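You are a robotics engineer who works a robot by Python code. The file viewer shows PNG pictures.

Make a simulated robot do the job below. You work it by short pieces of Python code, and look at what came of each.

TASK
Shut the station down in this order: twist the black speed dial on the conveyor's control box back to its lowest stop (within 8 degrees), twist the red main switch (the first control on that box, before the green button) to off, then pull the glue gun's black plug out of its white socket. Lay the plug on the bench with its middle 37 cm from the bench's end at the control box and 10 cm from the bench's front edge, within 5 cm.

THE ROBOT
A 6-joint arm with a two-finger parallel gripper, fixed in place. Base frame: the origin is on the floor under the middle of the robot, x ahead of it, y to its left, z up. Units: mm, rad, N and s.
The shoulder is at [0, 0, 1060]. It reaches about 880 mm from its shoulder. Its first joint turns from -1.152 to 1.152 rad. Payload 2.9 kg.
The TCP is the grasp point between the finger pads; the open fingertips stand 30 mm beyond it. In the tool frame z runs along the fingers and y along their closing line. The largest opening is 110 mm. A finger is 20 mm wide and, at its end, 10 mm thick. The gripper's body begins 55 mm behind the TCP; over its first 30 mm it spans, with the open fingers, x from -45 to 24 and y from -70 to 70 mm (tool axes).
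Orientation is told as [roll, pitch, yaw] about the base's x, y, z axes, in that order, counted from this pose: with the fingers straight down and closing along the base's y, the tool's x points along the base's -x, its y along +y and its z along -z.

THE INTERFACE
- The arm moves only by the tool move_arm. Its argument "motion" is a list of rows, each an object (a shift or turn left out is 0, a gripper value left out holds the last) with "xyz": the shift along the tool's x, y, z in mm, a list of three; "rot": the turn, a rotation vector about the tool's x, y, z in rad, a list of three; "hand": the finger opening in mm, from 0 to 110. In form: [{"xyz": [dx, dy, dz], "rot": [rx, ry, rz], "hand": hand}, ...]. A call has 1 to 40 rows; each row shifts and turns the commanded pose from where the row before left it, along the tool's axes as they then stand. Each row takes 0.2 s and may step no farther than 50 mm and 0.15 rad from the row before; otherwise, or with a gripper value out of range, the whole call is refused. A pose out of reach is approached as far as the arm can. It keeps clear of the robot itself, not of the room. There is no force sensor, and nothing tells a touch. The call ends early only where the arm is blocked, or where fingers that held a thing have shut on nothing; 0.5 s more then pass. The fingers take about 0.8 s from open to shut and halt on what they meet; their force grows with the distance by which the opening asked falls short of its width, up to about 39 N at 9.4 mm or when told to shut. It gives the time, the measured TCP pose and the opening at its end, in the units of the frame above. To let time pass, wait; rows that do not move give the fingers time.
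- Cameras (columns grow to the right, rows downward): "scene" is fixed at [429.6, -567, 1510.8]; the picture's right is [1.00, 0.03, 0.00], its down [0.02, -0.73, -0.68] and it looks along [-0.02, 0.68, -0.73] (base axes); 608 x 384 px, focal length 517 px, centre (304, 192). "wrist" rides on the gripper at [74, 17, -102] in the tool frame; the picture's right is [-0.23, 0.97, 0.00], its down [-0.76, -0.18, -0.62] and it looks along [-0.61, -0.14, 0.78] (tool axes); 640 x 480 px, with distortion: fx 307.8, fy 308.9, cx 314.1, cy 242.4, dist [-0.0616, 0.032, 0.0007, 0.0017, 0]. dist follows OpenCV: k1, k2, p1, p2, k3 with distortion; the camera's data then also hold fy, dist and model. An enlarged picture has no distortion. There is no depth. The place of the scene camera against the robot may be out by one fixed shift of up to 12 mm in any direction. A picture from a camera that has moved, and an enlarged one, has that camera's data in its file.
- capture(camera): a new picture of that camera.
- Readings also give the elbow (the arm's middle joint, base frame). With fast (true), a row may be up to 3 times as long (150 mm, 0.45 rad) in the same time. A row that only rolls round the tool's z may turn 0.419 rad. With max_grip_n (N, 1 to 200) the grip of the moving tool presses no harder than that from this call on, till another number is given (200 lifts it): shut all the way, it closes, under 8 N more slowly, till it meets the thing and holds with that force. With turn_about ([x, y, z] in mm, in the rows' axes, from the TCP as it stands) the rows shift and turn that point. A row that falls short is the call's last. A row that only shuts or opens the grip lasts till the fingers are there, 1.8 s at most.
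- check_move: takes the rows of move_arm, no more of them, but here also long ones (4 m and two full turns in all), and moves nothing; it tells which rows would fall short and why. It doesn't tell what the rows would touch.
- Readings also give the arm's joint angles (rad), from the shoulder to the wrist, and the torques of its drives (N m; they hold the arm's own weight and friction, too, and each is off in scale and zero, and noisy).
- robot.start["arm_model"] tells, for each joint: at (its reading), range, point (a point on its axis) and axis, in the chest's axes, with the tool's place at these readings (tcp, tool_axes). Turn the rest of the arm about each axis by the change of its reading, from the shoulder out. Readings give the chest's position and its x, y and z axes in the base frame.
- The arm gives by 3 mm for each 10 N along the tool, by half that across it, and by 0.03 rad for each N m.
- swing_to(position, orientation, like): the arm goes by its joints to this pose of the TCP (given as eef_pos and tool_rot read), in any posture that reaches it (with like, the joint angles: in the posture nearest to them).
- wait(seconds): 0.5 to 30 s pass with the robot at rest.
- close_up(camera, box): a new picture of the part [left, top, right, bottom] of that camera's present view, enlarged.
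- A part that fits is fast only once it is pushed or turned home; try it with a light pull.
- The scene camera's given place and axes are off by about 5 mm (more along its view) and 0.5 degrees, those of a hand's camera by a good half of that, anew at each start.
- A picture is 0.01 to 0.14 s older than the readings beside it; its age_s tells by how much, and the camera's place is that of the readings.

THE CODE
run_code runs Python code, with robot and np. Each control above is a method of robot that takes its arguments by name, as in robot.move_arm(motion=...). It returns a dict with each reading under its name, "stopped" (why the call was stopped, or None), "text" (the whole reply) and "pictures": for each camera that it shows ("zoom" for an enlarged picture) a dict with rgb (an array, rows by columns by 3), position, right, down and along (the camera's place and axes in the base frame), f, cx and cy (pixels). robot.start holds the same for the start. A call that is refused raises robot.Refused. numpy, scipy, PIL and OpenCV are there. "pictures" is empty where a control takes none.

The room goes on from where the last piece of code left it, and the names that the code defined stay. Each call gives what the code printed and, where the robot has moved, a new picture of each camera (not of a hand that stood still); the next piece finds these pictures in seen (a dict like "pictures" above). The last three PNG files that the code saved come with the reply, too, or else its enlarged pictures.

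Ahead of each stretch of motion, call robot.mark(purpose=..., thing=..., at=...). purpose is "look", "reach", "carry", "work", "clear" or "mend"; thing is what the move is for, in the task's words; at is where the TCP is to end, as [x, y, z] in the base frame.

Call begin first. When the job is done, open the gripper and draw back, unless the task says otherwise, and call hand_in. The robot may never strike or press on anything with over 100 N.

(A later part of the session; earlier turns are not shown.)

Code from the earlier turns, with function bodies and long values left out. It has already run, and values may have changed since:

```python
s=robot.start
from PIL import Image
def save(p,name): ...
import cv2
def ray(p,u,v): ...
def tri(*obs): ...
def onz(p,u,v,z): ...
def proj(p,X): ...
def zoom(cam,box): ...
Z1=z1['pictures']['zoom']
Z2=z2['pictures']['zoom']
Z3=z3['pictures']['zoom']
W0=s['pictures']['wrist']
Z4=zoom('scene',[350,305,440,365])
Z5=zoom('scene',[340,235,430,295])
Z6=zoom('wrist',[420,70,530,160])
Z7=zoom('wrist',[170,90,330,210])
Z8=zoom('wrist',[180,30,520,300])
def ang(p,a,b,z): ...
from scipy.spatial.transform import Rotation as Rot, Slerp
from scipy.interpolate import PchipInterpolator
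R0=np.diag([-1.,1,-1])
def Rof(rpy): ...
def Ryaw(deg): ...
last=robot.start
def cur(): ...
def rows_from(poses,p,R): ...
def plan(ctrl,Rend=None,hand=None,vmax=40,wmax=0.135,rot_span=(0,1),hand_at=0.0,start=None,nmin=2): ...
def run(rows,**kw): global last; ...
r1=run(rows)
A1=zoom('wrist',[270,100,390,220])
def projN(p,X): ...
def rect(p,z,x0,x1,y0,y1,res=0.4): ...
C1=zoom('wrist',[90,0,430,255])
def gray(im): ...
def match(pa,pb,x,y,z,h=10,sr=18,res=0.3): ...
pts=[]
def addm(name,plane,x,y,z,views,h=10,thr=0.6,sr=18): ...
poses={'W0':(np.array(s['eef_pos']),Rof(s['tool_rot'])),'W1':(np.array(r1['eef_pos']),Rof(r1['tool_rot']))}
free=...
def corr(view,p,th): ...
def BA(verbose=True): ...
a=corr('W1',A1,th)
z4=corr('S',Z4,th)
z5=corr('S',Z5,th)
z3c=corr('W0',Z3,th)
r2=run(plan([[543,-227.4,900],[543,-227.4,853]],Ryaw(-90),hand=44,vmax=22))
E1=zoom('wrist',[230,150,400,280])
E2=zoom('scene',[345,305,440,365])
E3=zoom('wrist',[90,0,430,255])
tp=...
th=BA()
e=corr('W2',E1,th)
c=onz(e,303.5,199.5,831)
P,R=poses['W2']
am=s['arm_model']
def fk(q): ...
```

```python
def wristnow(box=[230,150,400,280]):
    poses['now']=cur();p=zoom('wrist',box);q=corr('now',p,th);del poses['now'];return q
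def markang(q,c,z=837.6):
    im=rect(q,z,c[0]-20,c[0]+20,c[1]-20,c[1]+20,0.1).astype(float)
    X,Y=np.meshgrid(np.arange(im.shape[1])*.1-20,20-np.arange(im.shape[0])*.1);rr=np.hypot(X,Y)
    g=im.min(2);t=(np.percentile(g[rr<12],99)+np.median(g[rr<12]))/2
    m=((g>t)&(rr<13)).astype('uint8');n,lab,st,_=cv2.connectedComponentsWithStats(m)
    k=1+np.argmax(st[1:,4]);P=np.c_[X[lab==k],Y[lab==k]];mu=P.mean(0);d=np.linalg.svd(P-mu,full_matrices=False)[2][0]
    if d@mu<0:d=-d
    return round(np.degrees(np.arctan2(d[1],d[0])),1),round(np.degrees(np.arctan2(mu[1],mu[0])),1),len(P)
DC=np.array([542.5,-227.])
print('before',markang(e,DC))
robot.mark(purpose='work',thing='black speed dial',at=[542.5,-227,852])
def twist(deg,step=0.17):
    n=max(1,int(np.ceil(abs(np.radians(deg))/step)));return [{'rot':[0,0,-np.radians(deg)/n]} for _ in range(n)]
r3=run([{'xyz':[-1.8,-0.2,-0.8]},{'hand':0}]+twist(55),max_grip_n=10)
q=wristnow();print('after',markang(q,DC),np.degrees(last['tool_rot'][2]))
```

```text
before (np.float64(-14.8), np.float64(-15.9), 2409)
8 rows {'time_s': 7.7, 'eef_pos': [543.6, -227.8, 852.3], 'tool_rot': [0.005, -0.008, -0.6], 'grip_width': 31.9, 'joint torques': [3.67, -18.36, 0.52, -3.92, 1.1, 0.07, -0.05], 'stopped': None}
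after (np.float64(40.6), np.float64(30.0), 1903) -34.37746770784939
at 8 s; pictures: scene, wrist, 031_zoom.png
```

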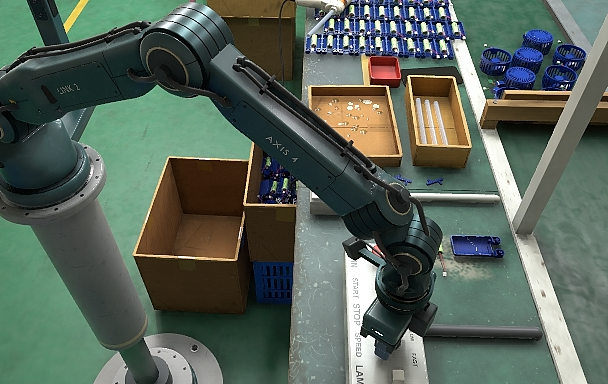

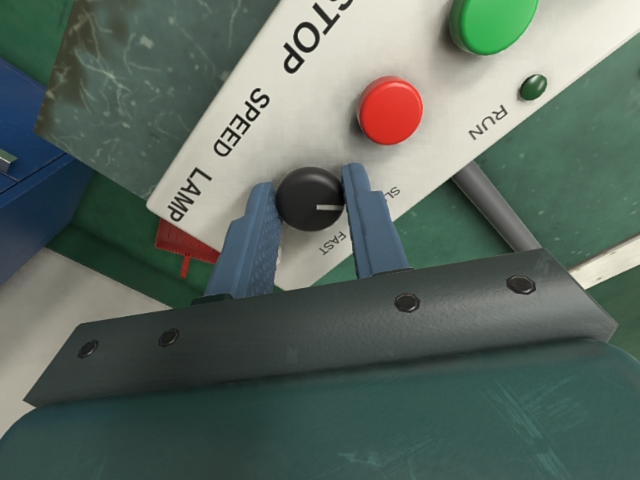

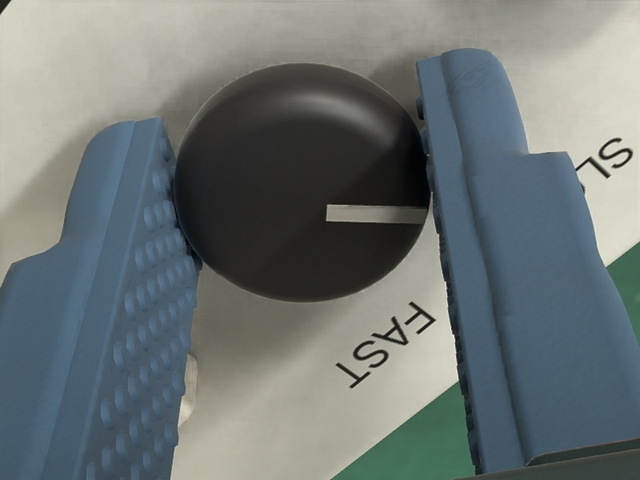

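```python
rows=twist(50);p,R=cur();sh=R.T@np.array([-0.3,1.5,0])
for r in rows: r['xyz']=(sh/len(rows)).tolist()
r4=run(rows)
q=wristnow();print('after',markang(q,DC),np.degrees(last['tool_rot'][2]))
```

```text
6 rows {'time_s': 9.3, 'eef_pos': [542.0, -228.1, 852.4], 'tool_rot': [-0.003, -0.009, 0.256], 'grip_width': 31.5, 'joint torques': [1.55, -17.19, 0.54, -2.84, 0.09, 0.7, -0.04], 'stopped': None}
after (np.float64(45.8), np.float64(30.1), 2091) 14.667719555349075
at 9 s; pictures: scene, wrist, 034_zoom.png
```

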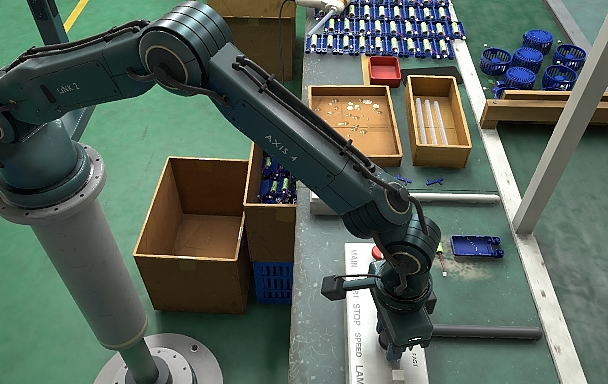

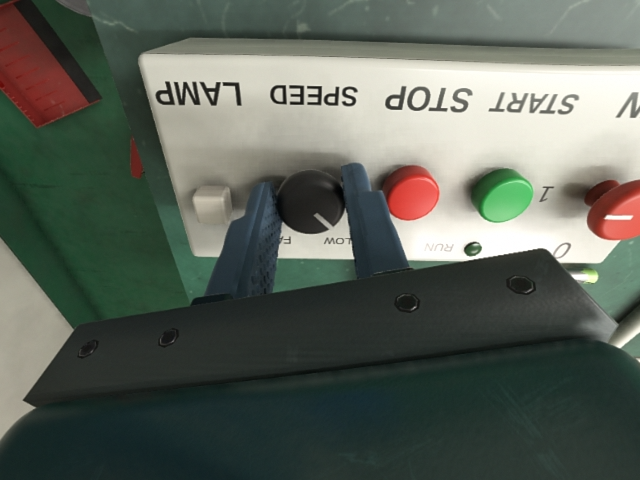

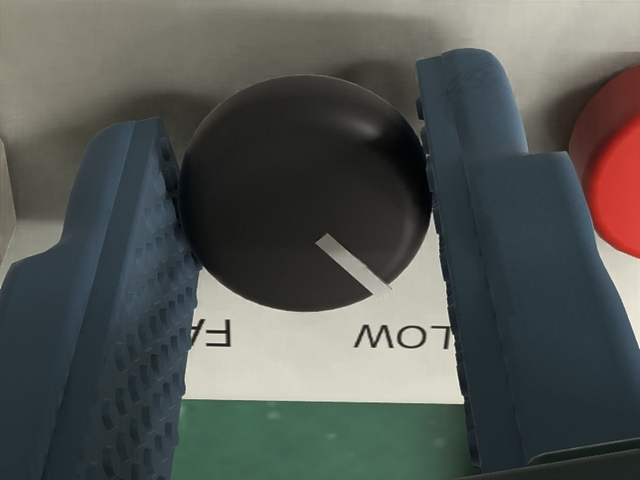

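```python
for r in (r2,r3,r4): print(r['joint angles'],r['tool_rot'],fk(r['joint angles']))
c=robot.capture(camera='wrist');print(c['text'],[k for k in c])
T=[]
for i in range(3):
    w=robot.wait(seconds=0.5);T.append(w['joint torques'])
print(np.array(T))
```

```text
[0.391, 1.014, 0.0, 1.246, 0.005, 0.876, 1.176] [0.005, -0.005, -1.57] [ 543.3 -225.1  851.9]
[0.398, 1.014, 0.0, 1.244, -0.005, 0.874, 0.206] [0.005, -0.008, -0.6] [ 543.6 -227.6  852.4]
[0.4, 1.011, 0.0, 1.253, -0.003, 0.871, -0.653] [-0.003, -0.009, 0.256] [ 541.  -228.1  851.8]
taken ['stopped', 'text', 'taken', 'pictures']
[[  1.44 -16.73   0.38  -3.22   0.23   0.59  -0.06]
 [  1.34 -16.86   0.53  -3.22   0.26   0.58  -0.05]
 [  1.47 -16.74   0.46  -3.25   0.25   0.62  -0.04]]
at 11 s; pictures: scene, wrist
```

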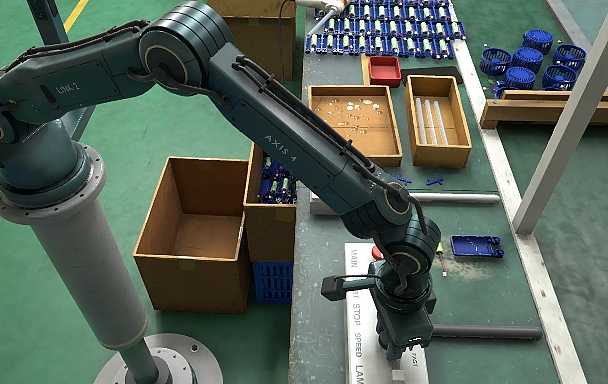

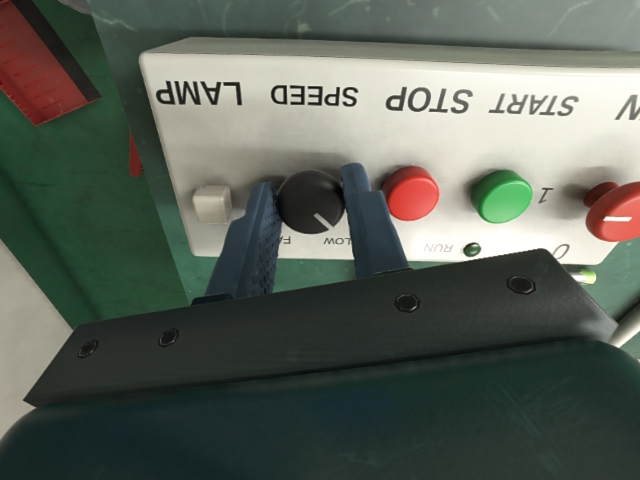

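```python
p,R=cur();sh=R.T@np.array([0.5,0.6,0])
r5=run([{'hand':0,'xyz':sh.tolist()}]+twist(10,0.09),max_grip_n=20)
q=wristnow();print('after',markang(q,DC),np.degrees(last['tool_rot'][2]),last['joint angles'])
```

```text
3 rows {'time_s': 11.8, 'eef_pos': [541.5, -228.6, 852.6], 'tool_rot': [0.0, 0.001, 0.429], 'grip_width': 31.5, 'joint torques': [-0.83, -18.84, 0.48, -4.0, -0.59, 0.18, -0.27], 'stopped': None}
after (np.float64(45.8), np.float64(19.0), 2176) 24.579889411112315 [0.398, 1.012, 0.0, 1.244, 0.002, 0.883, -0.829]
at 12 s; pictures: scene, wrist, 042_zoom.png
```

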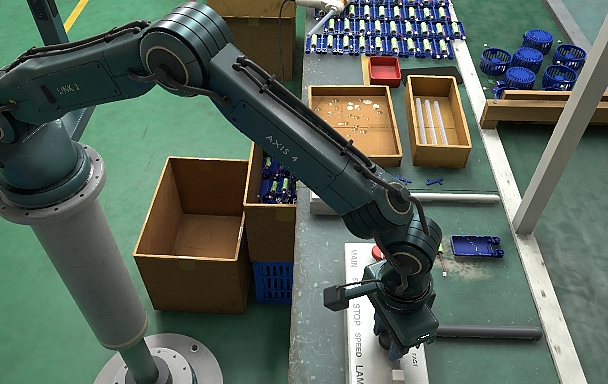

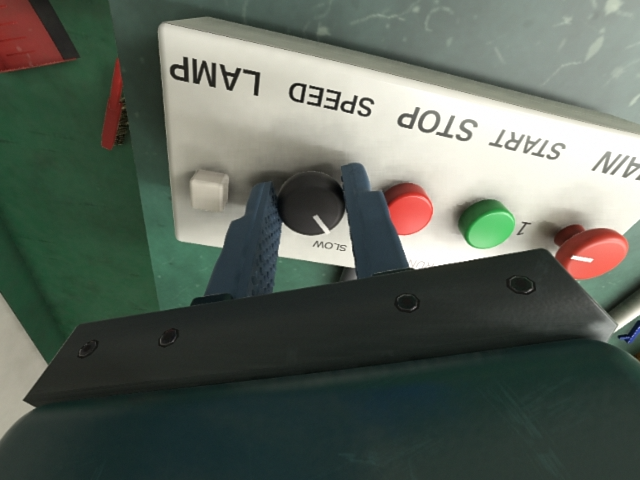

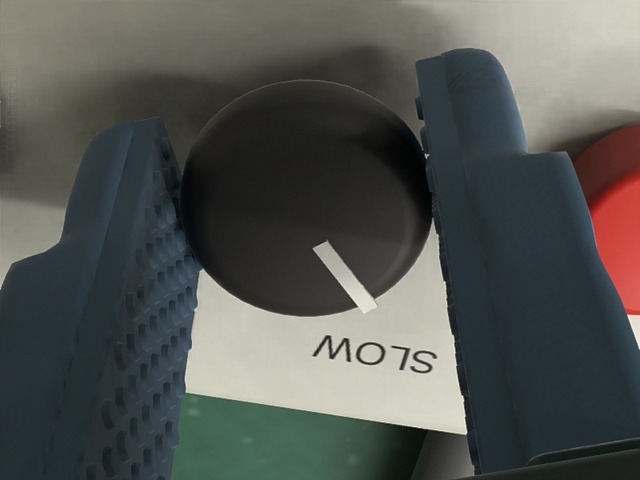

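```python
q=wristnow([500,190,640,300])
def path(knots,n,hands=None):
    """knots: (row index, xyz, yaw deg); smooth monotone interpolation from the present pose"""
    p,R=cur();y0=np.degrees(last['tool_rot'][2])
    t=[0]+[k[0] for k in knots];V=np.array([np.r_[p,y0]]+[np.r_[k[1],k[2]] for k in knots])
    f=PchipInterpolator(t,V);poses_=[]
    for i in range(1,n+1):
        v=f(i);poses_.append((v[:3],Ryaw(v[3]),(hands or {}).get(i)))
    rows=rows_from(poses_,p,Ryaw(y0))
    print('max step',max(np.linalg.norm(r['xyz']) for r in rows).round(1),max(np.linalg.norm(r['rot']) for r in rows).round(3))
    return rows
robot.mark(purpose='clear',thing='black speed dial',at=[542,-228,888])
r6=run([{'hand':41},{'xyz':[0,0,-14]},{'xyz':[0,0,-21]}])
q2=wristnow([230,90,400,220]);print('dial',markang(q2,DC))
rows=path([(2,[542,-218,900],12),(6,[542.5,-140,906],-19),(10,[542.7,-76,892],-44),(11,[542.7,-74.4,880],-45),(14,[542.7,-74.4,853],-45)],14,{3:48})
robot.mark(purpose='reach',thing='red main switch',at=[542.7,-74.4,853])
r7=run(rows)
F1=zoom('wrist',[230,150,400,280])
```

```text
3 rows {'time_s': 13.6, 'eef_pos': [539.8, -228.0, 889.6], 'tool_rot': [-0.003, -0.002, 0.439], 'grip_width': 40.5, 'joint torques': [0.16, -16.56, 0.63, -4.52, -0.09, -0.09, 0.04], 'stopped': None}
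dial (np.float64(45.6), np.float64(20.4), 2478)
max step 23.4 0.141
14 rows {'time_s': 16.9, 'eef_pos': [545.6, -73.8, 850.6], 'tool_rot': [-0.002, -0.004, -0.787], 'grip_width': 47.7, 'joint torques': [0.37, -16.52, 0.51, -3.5, -0.06, -0.09, 0.02], 'stopped': None}
at 17 s; pictures: scene, wrist, 044_zoom.png, 046_zoom.png, 048_zoom.png
```

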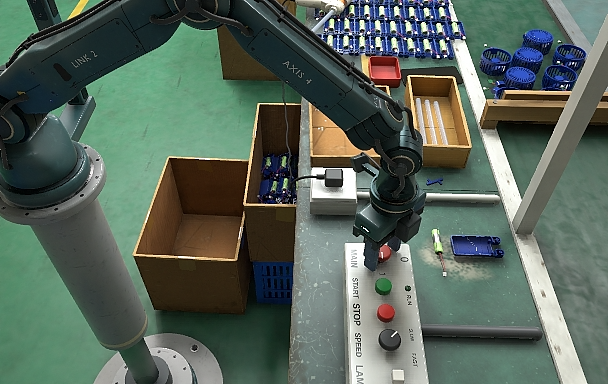

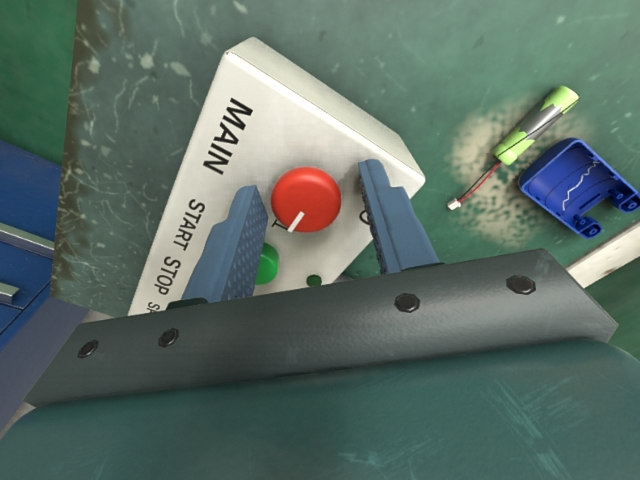

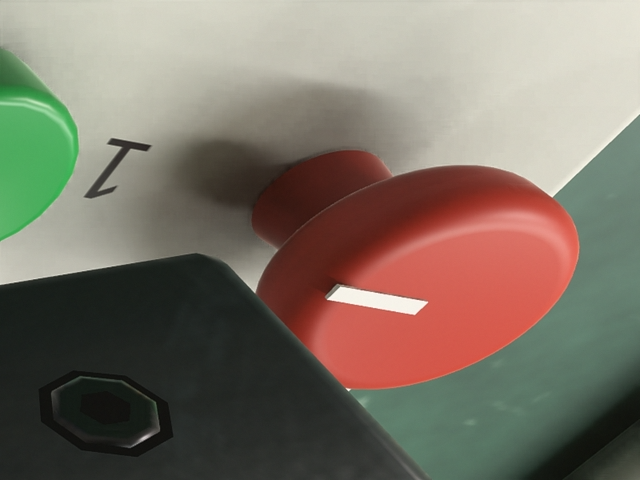

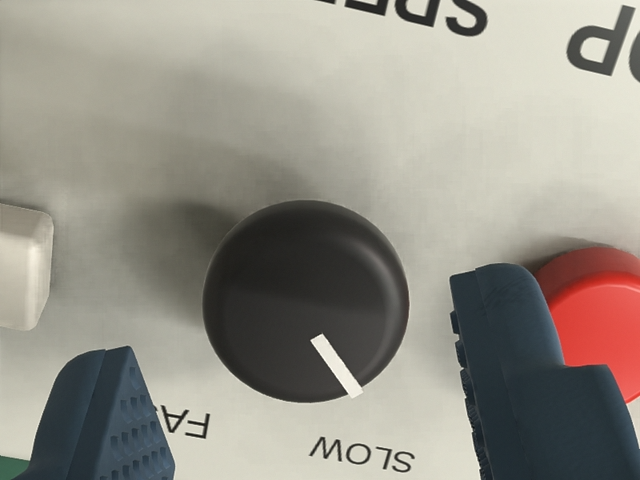

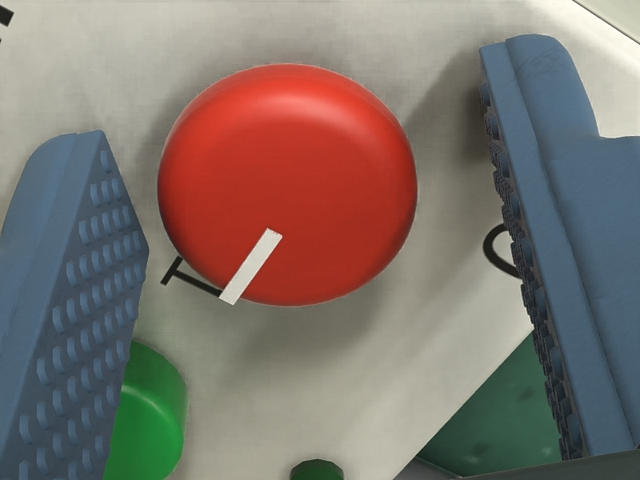

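```python
def intool(q,u0,u1,v0,v1,dia=32.0):
    P,R=cur();vm=(v0+v1)/2;um=(u0+u1)/2
    o,da=ray(q,u0,vm);_,db=ray(q,u1,vm);_,d=ray(q,um,vm)
    dist=dia/2/np.sin(np.arccos(da@db)/2);X=o+d*dist
    return X.round(1),(R.T@(X-P)).round(1)
poses['now']=cur();f1=corr('now',F1,th);del poses['now']
print(intool(f1,157.5,417.5,63.5,306.5));c=onz(f1,287.5,185,831);P,R=cur();print(c,R.T@(c-P));print(markang(f1,c))
```

```text
(array([541.8, -75.4, 830.3]), array([ 1.6, -3.8, 20.3]))
[541.6 -75.  831. ] [ 2.05239057 -3.64093079 19.59926825]
(np.float64(-90.0), np.float64(-88.9), 2207)
at 17 s; pictures: none, as the robot has not moved
```

```python
P0,Rs0=poses['W0'];CT=Rs0.T@(W0['position']-P0);CR=Rs0.T@np.c_[W0['right'],W0['down'],W0['along']];print(CT)
def picpose(p):
    R=np.c_[p['right'],p['down'],p['along']]@np.linalg.inv(CR);U,_,V=np.linalg.svd(R);R=U@V;return p['position']-R@CT,R
for n,p in [('Z3',Z3),('Z8',Z8),('A1',A1),('C1',C1),('E1',E1),('E3',E3),('F1',F1),('seen',seen['wrist'])]:
    P,R=picpose(p);print(n,P.round(1),Rot.from_matrix(R@R0).as_euler('xyz').round(4))
def tooloff(p,u,v,zt=20.5):
    poses['now']=picpose(p);q=corr('now',p,th);P,R=poses.pop('now');o,d=ray(q,u,v);o=R.T@(o-P);d=R.T@d
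    return (o+d*(zt-o[2])/d[2]).round(2)
print('main',tooloff(F1,287.5,185,20),'dial before',tooloff(F1,303.5,199.5),'gripped',tooloff(F1,303,182.5,21.3),tooloff(F1,306,193,21.3),tooloff(F1,307.5,198,21.3))
```

```text
[  74.4169628    16.92559151 -102.5       ]
Z3 [ 345.9 -114.3 1191.9] [-0.     0.    -0.001]
Z8 [ 345.9 -114.3 1191.9] [-0.     0.    -0.001]
A1 [ 536.8 -227.2  925.7] [-1.3000e-03  3.1000e-03 -1.5717e+00]
C1 [ 536.8 -227.2  925.7] [-1.3000e-03  3.1000e-03 -1.5717e+00]
E1 [ 544.5 -226.5  852.9] [ 0.0029 -0.0057 -1.575 ]
E3 [ 544.5 -226.5  852.9] [ 0.0029 -0.0057 -1.575 ]
F1 [546.4 -75.  850.7] [-0.0032 -0.0054 -0.7882]
seen [546.4 -75.  850.7] [-0.0032 -0.0054 -0.7882]
main [ 3.32 -3.41 20.  ] dial before [ 0.56 -2.04 20.5 ] gripped [ 2.49 -1.65 21.3 ] [ 0.94 -1.64 21.3 ] [ 0.19 -1.62 21.3 ]
at 17 s; pictures: none, as the robot has not moved
```

```python
poses['W1']=picpose(A1);poses['W2']=picpose(E1);poses['W3']=picpose(F1)
F2=zoom('wrist',[40,0,400,270])
for x,y in [(499,-62),(499,-82)]: addm('p','panel',x,y,815,[('W0',Z3),('W3',F2),('S',Z1)],h=7,sr=14,thr=0.8)
for x,y in [(420,-50),(420,-10),(450,-20),(440,-70)]: addm('b','bench',x,y,750,[('W0',Z8),('W3',F2),('S',Z1)],h=12,sr=20,thr=0.8)
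free[4][2].append(('W3',F1,275,232));free[5][2].append(('W3',F1,226,301))
th=BA()
print('main',tooloff(F1,287.5,185,20),'dial before',tooloff(F1,303.5,199.5),'gripped',tooloff(F1,303,182.5,21.3),tooloff(F1,306,193,21.3),tooloff(F1,307.5,198,21.3))
print(onz(corr('W3',F1,th),287.5,185,831))
```

```text
p 499 -62 [('W3', 0.98, [-0.8, 3.5]), ('S', 0.77, [0.1, 14.0])]
p 499 -82 [('W3', 0.97, [-0.8, 3.2]), ('S', 0.73, [-0.2, 14.0])]
b 420 -50 [('W3', 1.0, [-12.5, 13.7]), ('S', 0.94, [-0.5, 14.6])]
b 420 -10 [('W3', 0.14, [11.2, -10.9]), ('S', 0.95, [-0.5, 14.6])]
b 450 -20 [('W3', 1.0, [7.6, 15.2]), ('S', 0.88, [-0.5, 14.6])]
b 440 -70 [('W3', 0.45, [-0.5, 2.9]), ('S', 0.91, [-0.5, 14.6])]
cost 170.85084790936028 372
{'st': [0.4266, -13.0629, -4.646], 'sr': [0.0041, -0.0028, -0.0017], 'wt': [-3.3751, 1.15, 0.9494], 'wr': [-0.002, -0.0006, -0.0004], 'panel': 815.4608, 'bench': 750.6822, 'w': 9.718, 'd': 0.7822, 'zt': 29.81, 'W0': [0.0113, -0.2093, 0.1095, 0.0008, 0.0009, -0.0003], 'W1': [-0.3165, 0.5292, 1.1941, 0.0007, 0.0015, -0.003], 'W2': [-0.0491, 0.1338, -0.0551, 0.0005, -0.001, 0.0002], 'W3': [0.3814, -0.3259, -5.2001, -0.0029, -0.0014, 0.0679]}
mark_in [ 546.9 -228.8  838.3] [0.4 0.6 1.4]
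mark_out [ 558.5 -232.3  837.7] [0.5 0.6 1.4]
stop [ 544.1 -178.9  823.4] [0.5 0.5 1.9]
lamp [ 552.  -277.3  828.8] [0.6 0.8 1.6]
main_in [544.  -77.2 834.5] [0.8 0.8 1.8]
main_out [544.8 -89.2 834.4] [0.8 0.9 1.8]
plug [472.1 118.8 818.2] [1.6 1.8 3.2]
pl1 [430.1  77.7 791.7] [1.3 1.5 3.3]
pl2 [430.9 159.4 792.9] [1.6 2.2 3.8]
pl3 [514.2 161.4 790.6] [1.9 2.1 3.5]
tape [556.4 147.8 750.7] [1.3 1.2 1.3]
main [ 1.8  -1.64 20.  ] dial before [-0.97 -0.27 20.5 ] gripped [ 0.97  0.12 21.3 ] [-0.59  0.13 21.3 ] [-1.34  0.15 21.3 ]
[542.6 -72.7 831. ]
at 17 s; pictures: 050_zoom.png
```

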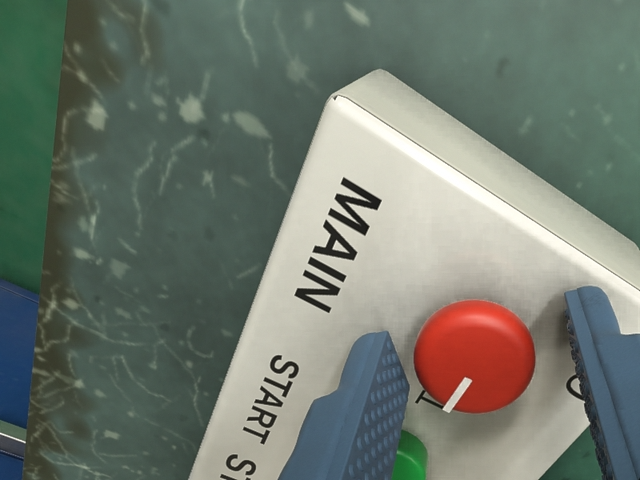

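```python
for i in (-4,-2): pts[i]=(pts[i][0],pts[i][1],[o for o in pts[i][2] if o[0]!='W3'])
th=BA()
off=tooloff(F1,287.5,185,20);print(off)
MC=onz(corr('W3',F1,th),287.5,185,831);print(MC)
assert np.linalg.norm(off[:2]-[1.8,-1.64])<1
def wristnow(box=[230,150,400,280]):
    p=zoom('wrist',box);poses['now']=picpose(p);q=corr('now',p,th);del poses['now'];return q
robot.mark(purpose='work',thing='red main switch',at=[544,-74.5,852])
r8=run([{'xyz':[float(off[0]),float(off[1]),-1.2],'hand':40},{'hand':0}]+twist(93,0.19),max_grip_n=18)
q=wristnow();print('after',markang(q,MC),np.degrees(last['tool_rot'][2]))
```

```text
cost 15.329194778120888 368
{'st': [0.65, -13.302, -3.9981], 'sr': [0.0033, -0.0026, -0.0014], 'wt': [-3.4041, 1.3242, 0.6991], 'wr': [-0.0018, 0.0003, 0.0004], 'panel': 814.6984, 'bench': 749.8948, 'w': 9.7154, 'd': 0.8143, 'zt': 29.8443, 'W0': [-0.0261, -0.1182, -0.0211, 0.0005, 0.0005, 0.0006], 'W1': [-0.198, 0.2949, 0.665, -0.0, 0.0016, -0.0022], 'W2': [0.0675, -0.0679, -0.6441, -0.0002, -0.0011, 0.001], 'W3': [0.1466, -0.0451, 0.0304, 0.0, -0.0, 0.0]}
mark_in [ 547.1 -229.1  837.7] [0.4 0.6 1.4]
mark_out [ 558.7 -232.5  837.1] [0.4 0.6 1.4]
stop [ 544.2 -179.1  822.7] [0.4 0.5 1.9]
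lamp [ 552.1 -277.6  828.2] [0.6 0.7 1.6]
main_in [544.5 -78.2 837. ] [0.6 0.6 1.5]
main_out [544.4 -90.3 837.1] [0.6 0.7 1.4]
plug [472.1 119.1 817.3] [1.5 1.7 3.2]
pl1 [430.   78.  790.7] [1.3 1.5 3.3]
pl2 [430.8 159.8 792. ] [1.5 2.2 3.8]
pl3 [514.2 161.8 789.6] [1.8 2.1 3.5]
tape [556.3 148.  749.9] [1.3 1.1 1.3]
[ 1.79 -1.58 20.  ]
[544.1 -74.9 831. ]
11 rows {'time_s': 20.5, 'eef_pos': [542.4, -73.8, 851.2], 'tool_rot': [-0.007, 0.003, 0.823], 'grip_width': 31.4, 'joint torques': [-1.83, -16.07, 0.57, -4.36, -1.0, -0.19, -0.34], 'stopped': None}
after (np.float64(-0.2), np.float64(8.8), 1864) 47.15442653926675
at 21 s; pictures: scene, wrist, 052_zoom.png
```

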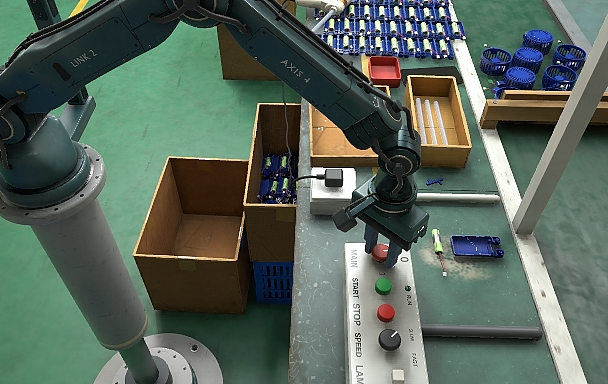

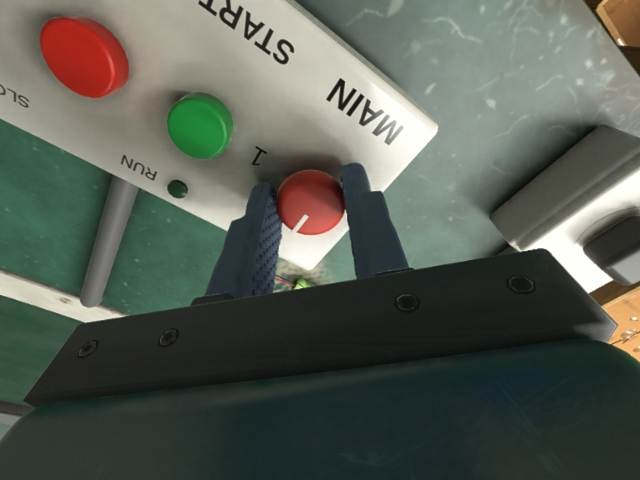

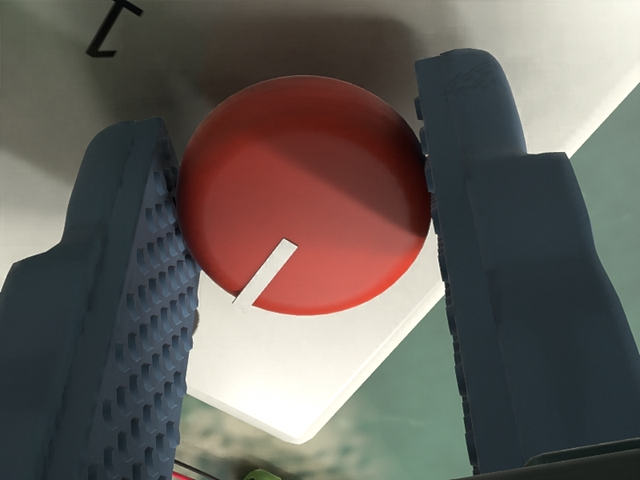

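```python
G1=zoom('wrist',[480,120,640,300])
robot.mark(purpose='clear',thing='red main switch',at=[543,-74,887])
r9=run([{'hand':48},{'xyz':[0,0,-14]},{'xyz':[0,0,-21]}])
q2=wristnow([230,90,400,220]);print('main',markang(q2,MC))
rows=path([(2,[536,-56,897],39),(6,[497,55,900],14),(9,[474,114,882],1),(11,[472,119,866],0)],11,{3:58})
robot.mark(purpose='reach',thing="glue gun's black plug",at=[472,119,866])
r10=run(rows)
H1=zoom('wrist',[200,60,420,260])
```

```text
3 rows {'time_s': 22.1, 'eef_pos': [541.0, -73.7, 886.1], 'tool_rot': [-0.001, -0.001, 0.84], 'grip_width': 47.5, 'joint torques': [0.27, -15.4, 0.47, -4.22, -0.01, 0.03, 0.05], 'stopped': None}
main (np.float64(-0.2), np.float64(-0.7), 2053)
max step 34.8 0.117
11 rows {'time_s': 24.7, 'eef_pos': [473.2, 120.2, 866.0], 'tool_rot': [0.001, -0.007, -0.005], 'grip_width': 57.8, 'joint torques': [0.8, -14.59, 0.48, -3.2, -0.11, -0.03, -0.04], 'stopped': None}
at 25 s; pictures: scene, wrist, 054_zoom.png, 056_zoom.png, 058_zoom.png
```

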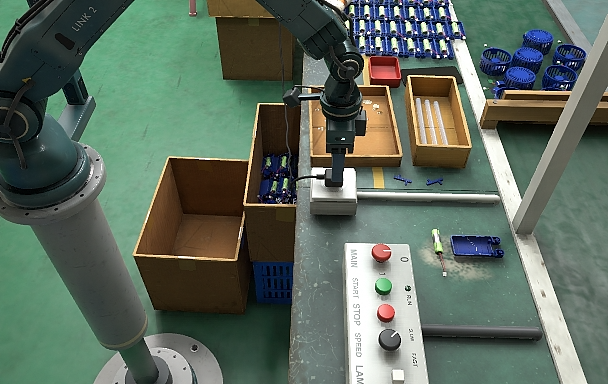

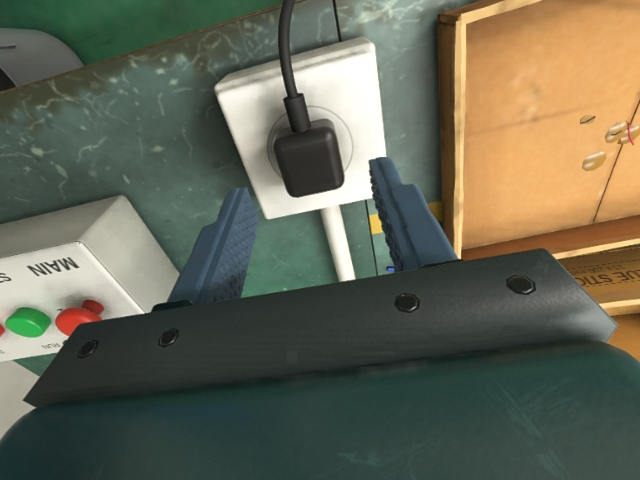

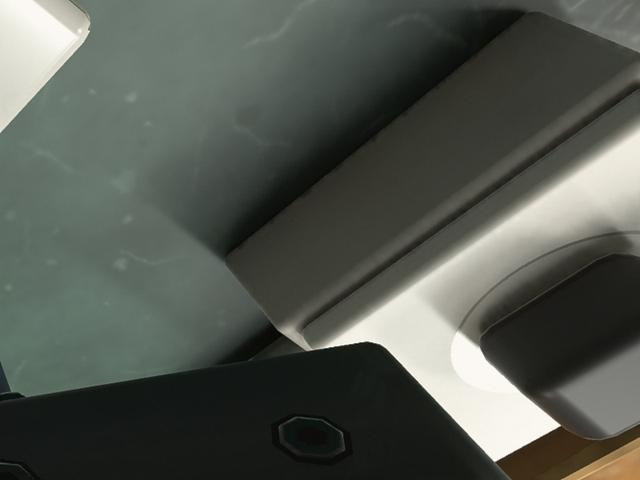

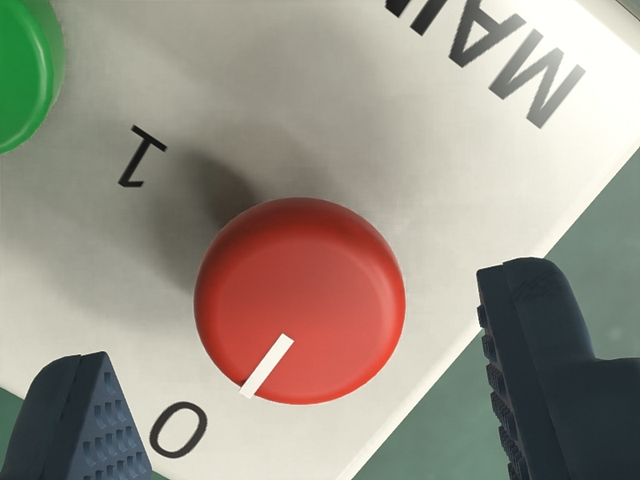

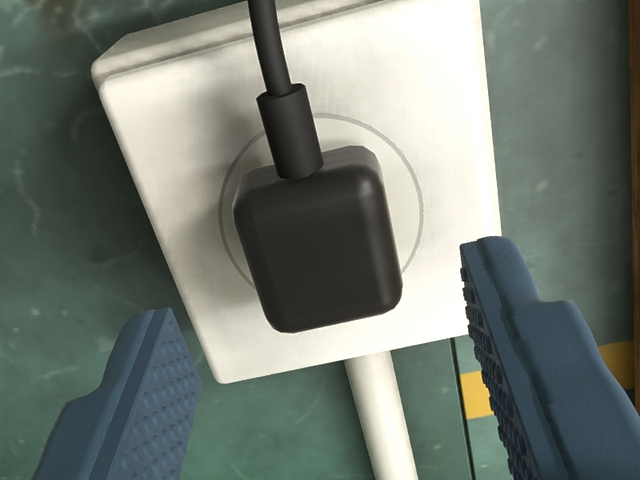

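```python
poses['W4']=picpose(H1);h=corr('W4',H1,th);z2c=corr('S',Z2,th);z6c=corr('W0',Z6,th)
print(poses['W4'][0])
print('plate',tri((h,103,82),(z2c,183,249),(z6c,174,138)),tri((h,222,382),(z2c,372,252)))
print('relief end',tri((h,281,93),(z2c,203,157),(z6c,344,148)))
ims=[rect(p,815,425,515,75,165,0.25) for p in (h,z2c,z6c)]
ims2=[rect(p,791,425,515,75,165,0.25) for p in (h,z2c,z6c)]
for im in ims+ims2:
    cv2.drawMarker(im,(int((472-425)*4),int((165-119)*4)),(255,0,0),0,20,1)
Image.fromarray(np.vstack([np.hstack(ims),np.hstack(ims2)])).save('plug.png')
```

```text
[475.54854309 118.2972819  866.217568  ]
plate (array([430.3,  78.4, 790.2]), [0.3, 0.2, 0.3]) (array([513.6,  78.3, 791.2]), [0.2, 0.2])
relief end (array([438.4, 119. , 807.8]), [0.2, 0.3, 0.5])
at 25 s; pictures: plug.png
```

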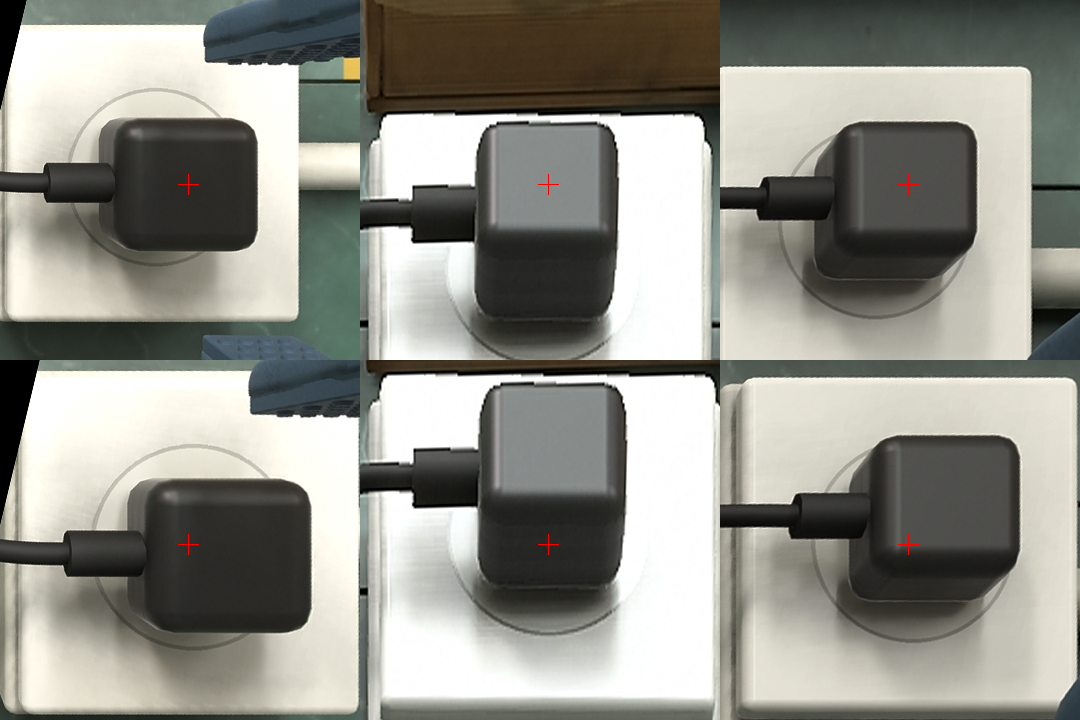

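```python
robot.mark(purpose='reach',thing="glue gun's black plug",at=[472,119,826])
r11=run([{'xyz':[1.2,0,14],'hand':50},{'xyz':[1.0,0,17]},{'xyz':[0.3,0,9.5]}])
I1=zoom('wrist',[220,120,420,290])
assert r11['stopped'] is None
robot.mark(purpose='work',thing="glue gun's black plug",at=[472,119,871])
r12=run([{'hand':0}],max_grip_n=200)
I2=zoom('wrist',[220,120,420,290])
```

```text
3 rows {'time_s': 25.9, 'eef_pos': [474.5, 119.8, 825.0], 'tool_rot': [0.002, -0.005, -0.005], 'grip_width': 50.4, 'joint torques': [0.67, -15.02, 0.47, -2.67, -0.05, -0.07, 0.01], 'stopped': None}
1 rows {'time_s': 26.6, 'eef_pos': [474.3, 120.2, 825.1], 'tool_rot': [0.002, -0.005, -0.005], 'grip_width': 32.9, 'joint torques': [1.27, -14.6, 0.44, -2.81, 0.34, 0.05, 0.05], 'stopped': None}
at 27 s; pictures: scene, wrist, 061_zoom.png, 063_zoom.png
```

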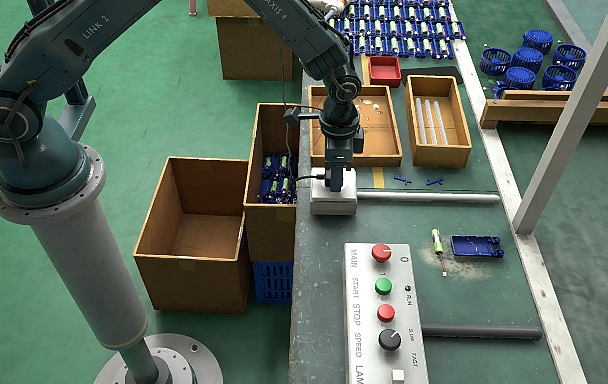

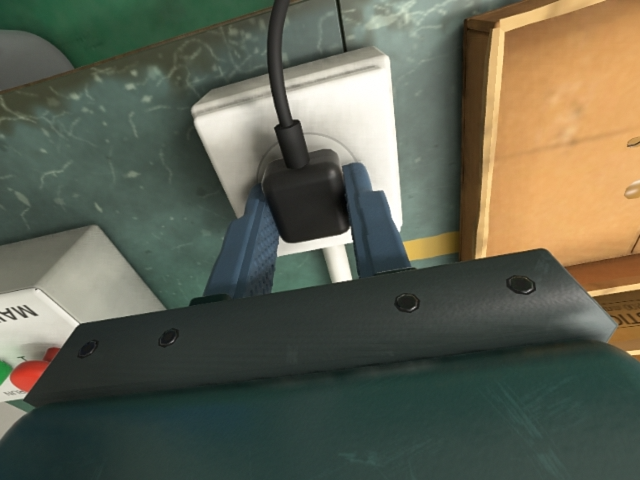

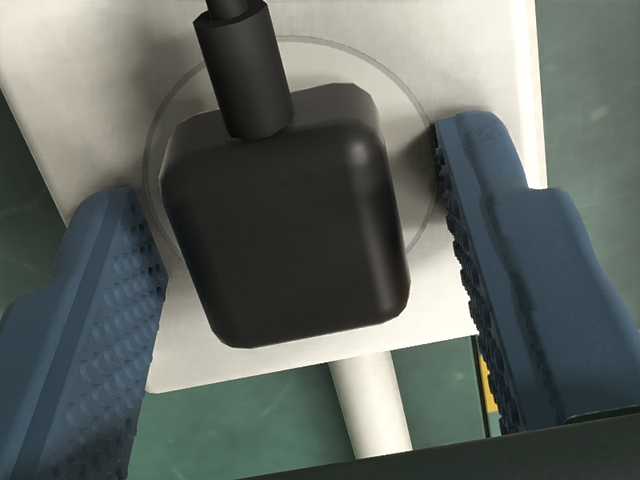

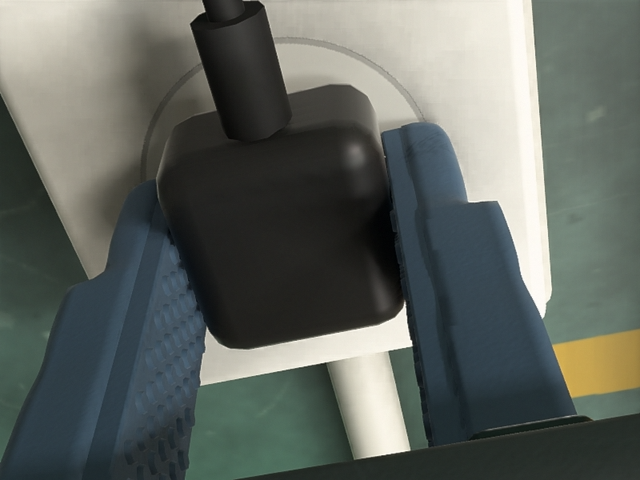

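```python
r13=run([{'xyz':[0,0,-d]} for d in (4,5,5,6,7,8,7,4)])
J1=zoom('wrist',[220,120,420,290]);J2=zoom('scene',[295,140,385,205])
```

```text
8 rows {'time_s': 28.6, 'eef_pos': [471.6, 119.6, 872.8], 'tool_rot': [0.002, -0.005, -0.005], 'grip_width': 32.9, 'joint torques': [0.91, -14.06, 0.68, -3.77, -0.05, 0.06, -0.01], 'stopped': None}
at 29 s; pictures: scene, wrist, 066_zoom.png, 067_zoom.png
```

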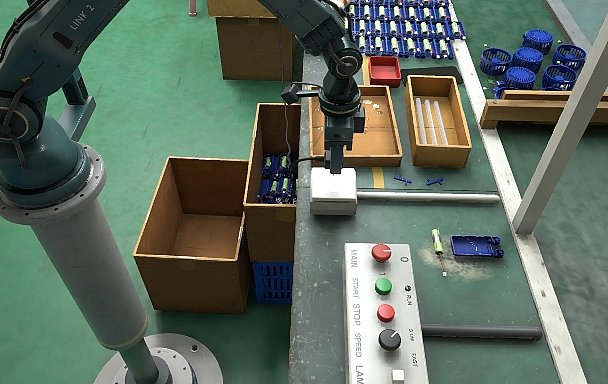

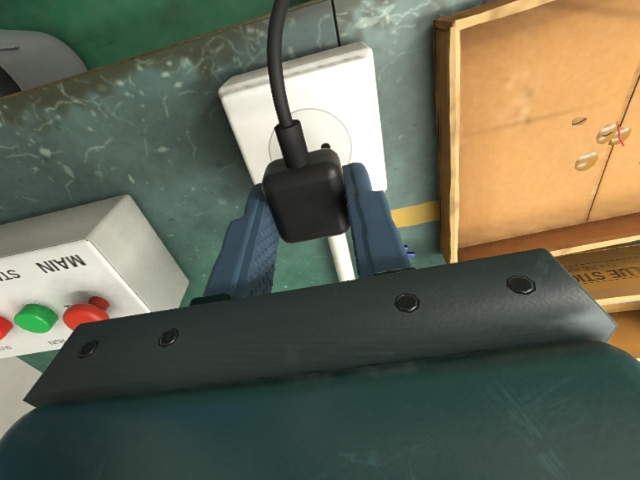

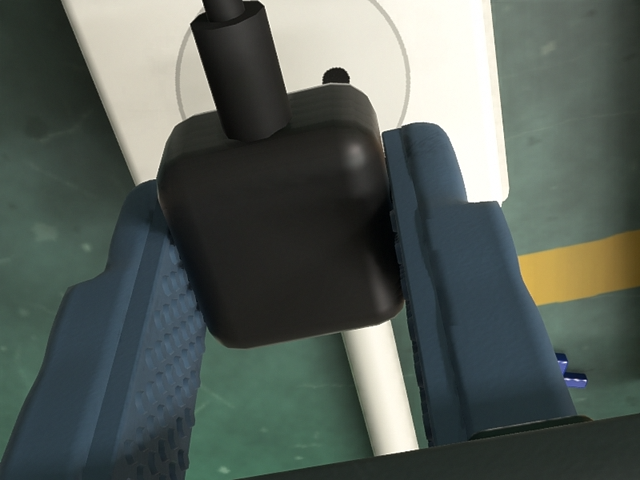

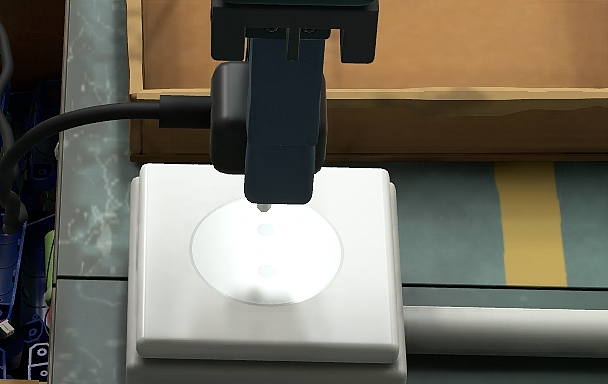

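```python
j2=corr('S',J2,th)
def ony(p,u,v,y):
    o,d=ray(p,u,v);return (o+d*(y-o[1])/d[1]).round(1)
print('pose',picpose(J1)[0],last['eef_pos'],fk(last['joint angles']),last['joint angles'])
print('pin tip',ony(j2,264,211,109),'holes',onz(j2,266,230,791),onz(j2,266,271,791))
print('body bottom',ony(j2,222,173,103),'finger tip',ony(j2,279,203,94),'relief',ony(j2,160,111,119))
z7=corr('W0',Z7,th);z8=corr('W0',Z8,th)
print('corner',onz(z7,93,170,750),onz(z8,636,35,750),onz(z8,170,456,750),onz(j2,56,300,750),onz(corr('W3',F2,th),68,5,750))
K1=zoom('scene',[225,0,400,215])
K2=zoom('scene',[270,0,380,60])
K3=zoom('scene',[255,140,345,215])
```

```text
pose [472.96904634 118.40761032 873.26458776] [471.6, 119.6, 872.8] [471.1 120.2 871.9] [-0.25, 0.761, 0.0, 1.738, 0.0, 0.637, 0.255]
pin tip [469.9 109.  821.1] holes [472.2 130.4 791. ] [471.9 111.6 791. ]
body bottom [455.8 103.  843.4] finger tip [473.5  94.  839.6] relief [436.1 119.  854.3]
corner [ 401.8 -348.5  750. ] [402.  210.3 750. ] [ 807.5 -351.   750. ] [402.5 135.5 750. ] [402.6 -77.2 750. ]
at 29 s; pictures: 069_zoom.png, 070_zoom.png, 071_zoom.png
```

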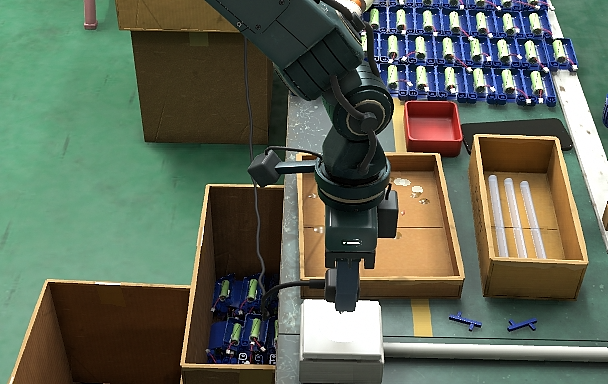

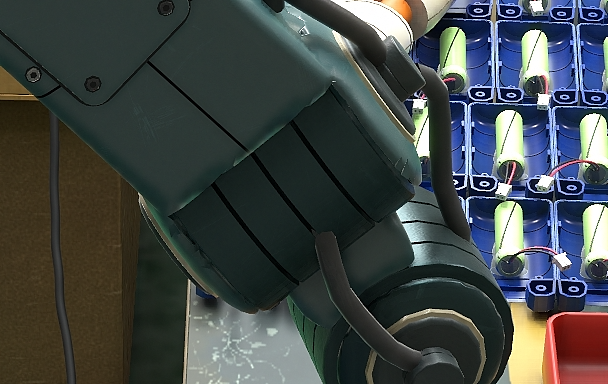

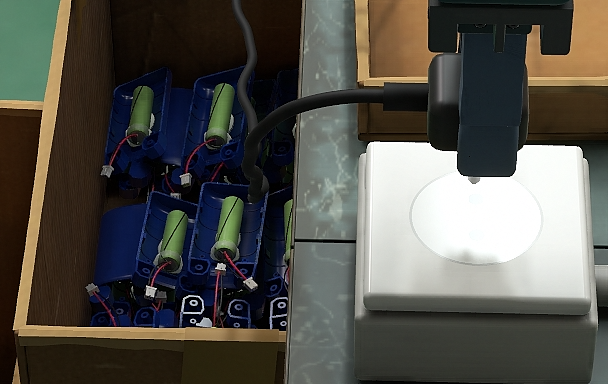

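```python
def Rlean(P,lean,yaw):
    az=np.arctan2(P[1],P[0]);ax=np.array([-np.sin(az),np.cos(az),0])
    return Rot.from_rotvec(-ax*np.radians(lean)).as_matrix()@Ryaw(yaw)
p0=np.array([472.5,119.5,871.8])
kn=[(0,*p0,0.3,-0.3),(1,473,111,872,1,-0.2),(4,482,52,868,11,1.5),(6,487,26,855,22,2.3),(8,490,21,826,33,2.45),(10,491,21,803,38,2.45),(11,491,21,798,38,2.45)]
kn=np.array(kn);f=PchipInterpolator(kn[:,0],kn[:,1:])
ps=[(f(i)[:3],Rlean(f(i)[:3],f(i)[3],f(i)[4]),None) for i in range(1,12)]
rows=rows_from(ps,p0,Rlean(p0,0.3,-0.3))
print(max(np.linalg.norm(r['xyz']) for r in rows),max(np.linalg.norm(r['rot']) for r in rows))
ck=robot.check_move(motion=rows)['text'];print(ck)
if 'every row is in reach' in ck:
    robot.mark(purpose='carry',thing="glue gun's black plug",at=[491,21,792.5])
    r14=run(rows);print(last['joint angles'])
    L1=zoom('wrist',[200,70,420,270]);L2=zoom('scene',[290,180,400,260])
```

```text
22.825067038033822 0.10506973997948389
every row is in reach
11 rows {'time_s': 31.1, 'eef_pos': [490.3, 21.4, 799.4], 'tool_rot': [-0.009, -0.662, 0.049], 'grip_width': 32.9, 'joint torques': [0.48, -12.75, 0.44, -0.73, -0.16, -0.4, 0.05], 'stopped': None}
[-0.049, 0.899, 0.0, 2.136, 0.01, -0.555, 0.005]
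at 31 s; pictures: scene, wrist, 074_zoom.png, 075_zoom.png
```

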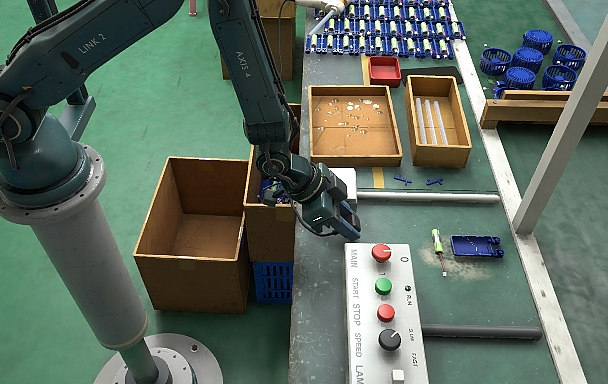

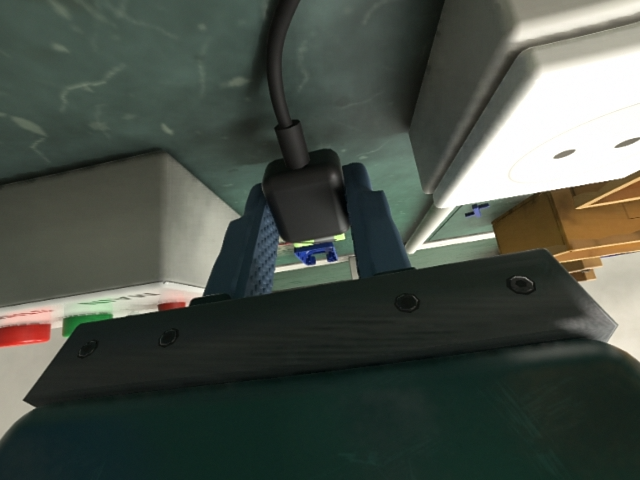

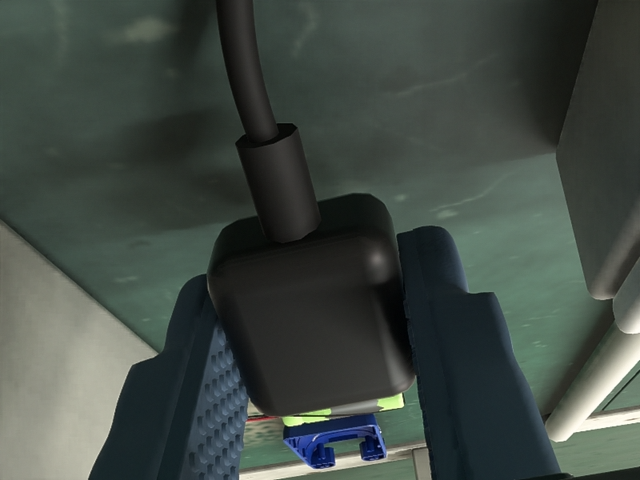

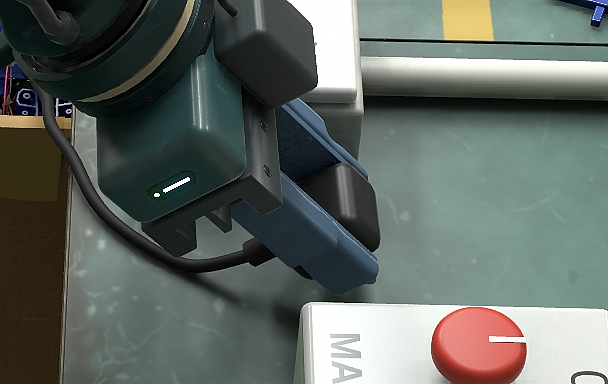

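```python
p,R=cur()
r15=run([{'xyz':(R.T@np.array([0,0,-d])).tolist()} for d in (5,3)])
L3=zoom('wrist',[200,70,420,270]);L4=zoom('scene',[305,200,385,255])
```

```text
2 rows {'time_s': 31.9, 'eef_pos': [491.3, 21.6, 792.1], 'tool_rot': [-0.01, -0.662, 0.049], 'grip_width': 32.9, 'joint torques': [0.35, -10.71, 0.47, 0.03, -0.14, -0.02, 0.03], 'stopped': None}
at 32 s; pictures: scene, wrist, 078_zoom.png, 079_zoom.png
```

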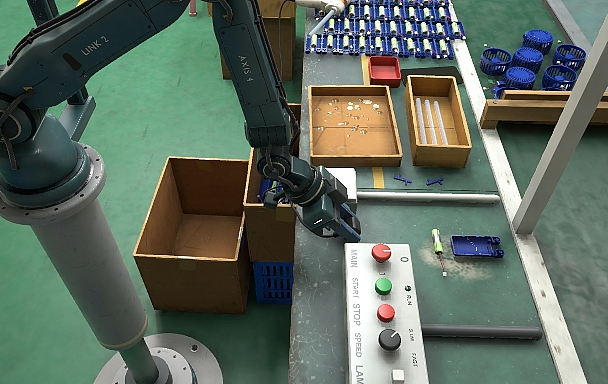

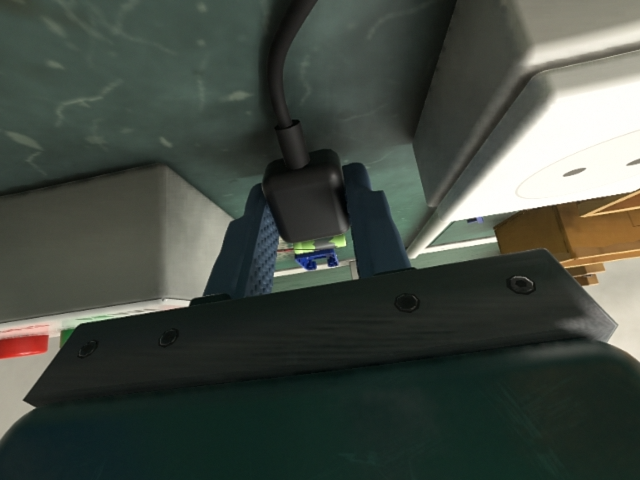

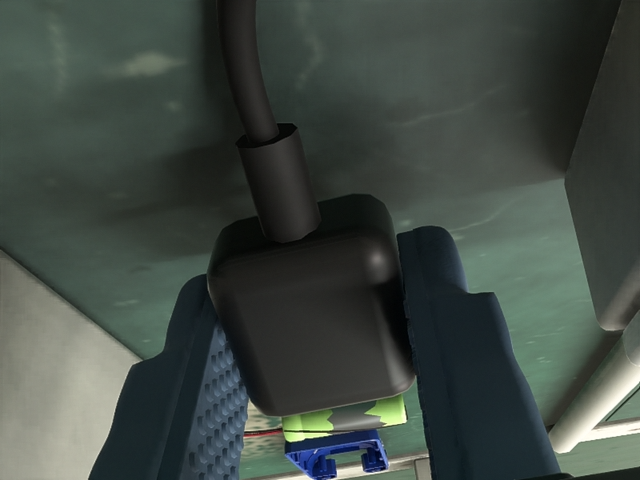

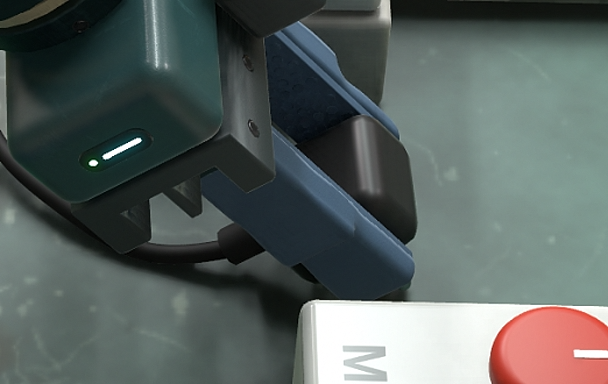

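```python
robot.mark(purpose='clear',thing="glue gun's black plug",at=[450,20,900])
p,R=cur()
rows=[{'hand':54}]+plan([[475,21,825],[450,20,900]],vmax=32)
print(robot.check_move(motion=rows)['text'])
r16=run(rows)
M1=zoom('scene',[285,165,405,255]);M2=zoom('scene',[320,230,450,384]);M3=zoom('wrist',[160,0,440,200])
```

```text
every row is in reach
6 rows {'time_s': 34.0, 'eef_pos': [447.3, 18.7, 897.3], 'tool_rot': [-0.013, -0.658, 0.049], 'grip_width': 53.9, 'joint torques': [0.04, -11.38, 0.61, -1.66, 0.02, -0.59, 0.05], 'stopped': None}
at 34 s; pictures: scene, wrist, 083_zoom.png, 084_zoom.png, 085_zoom.png
```

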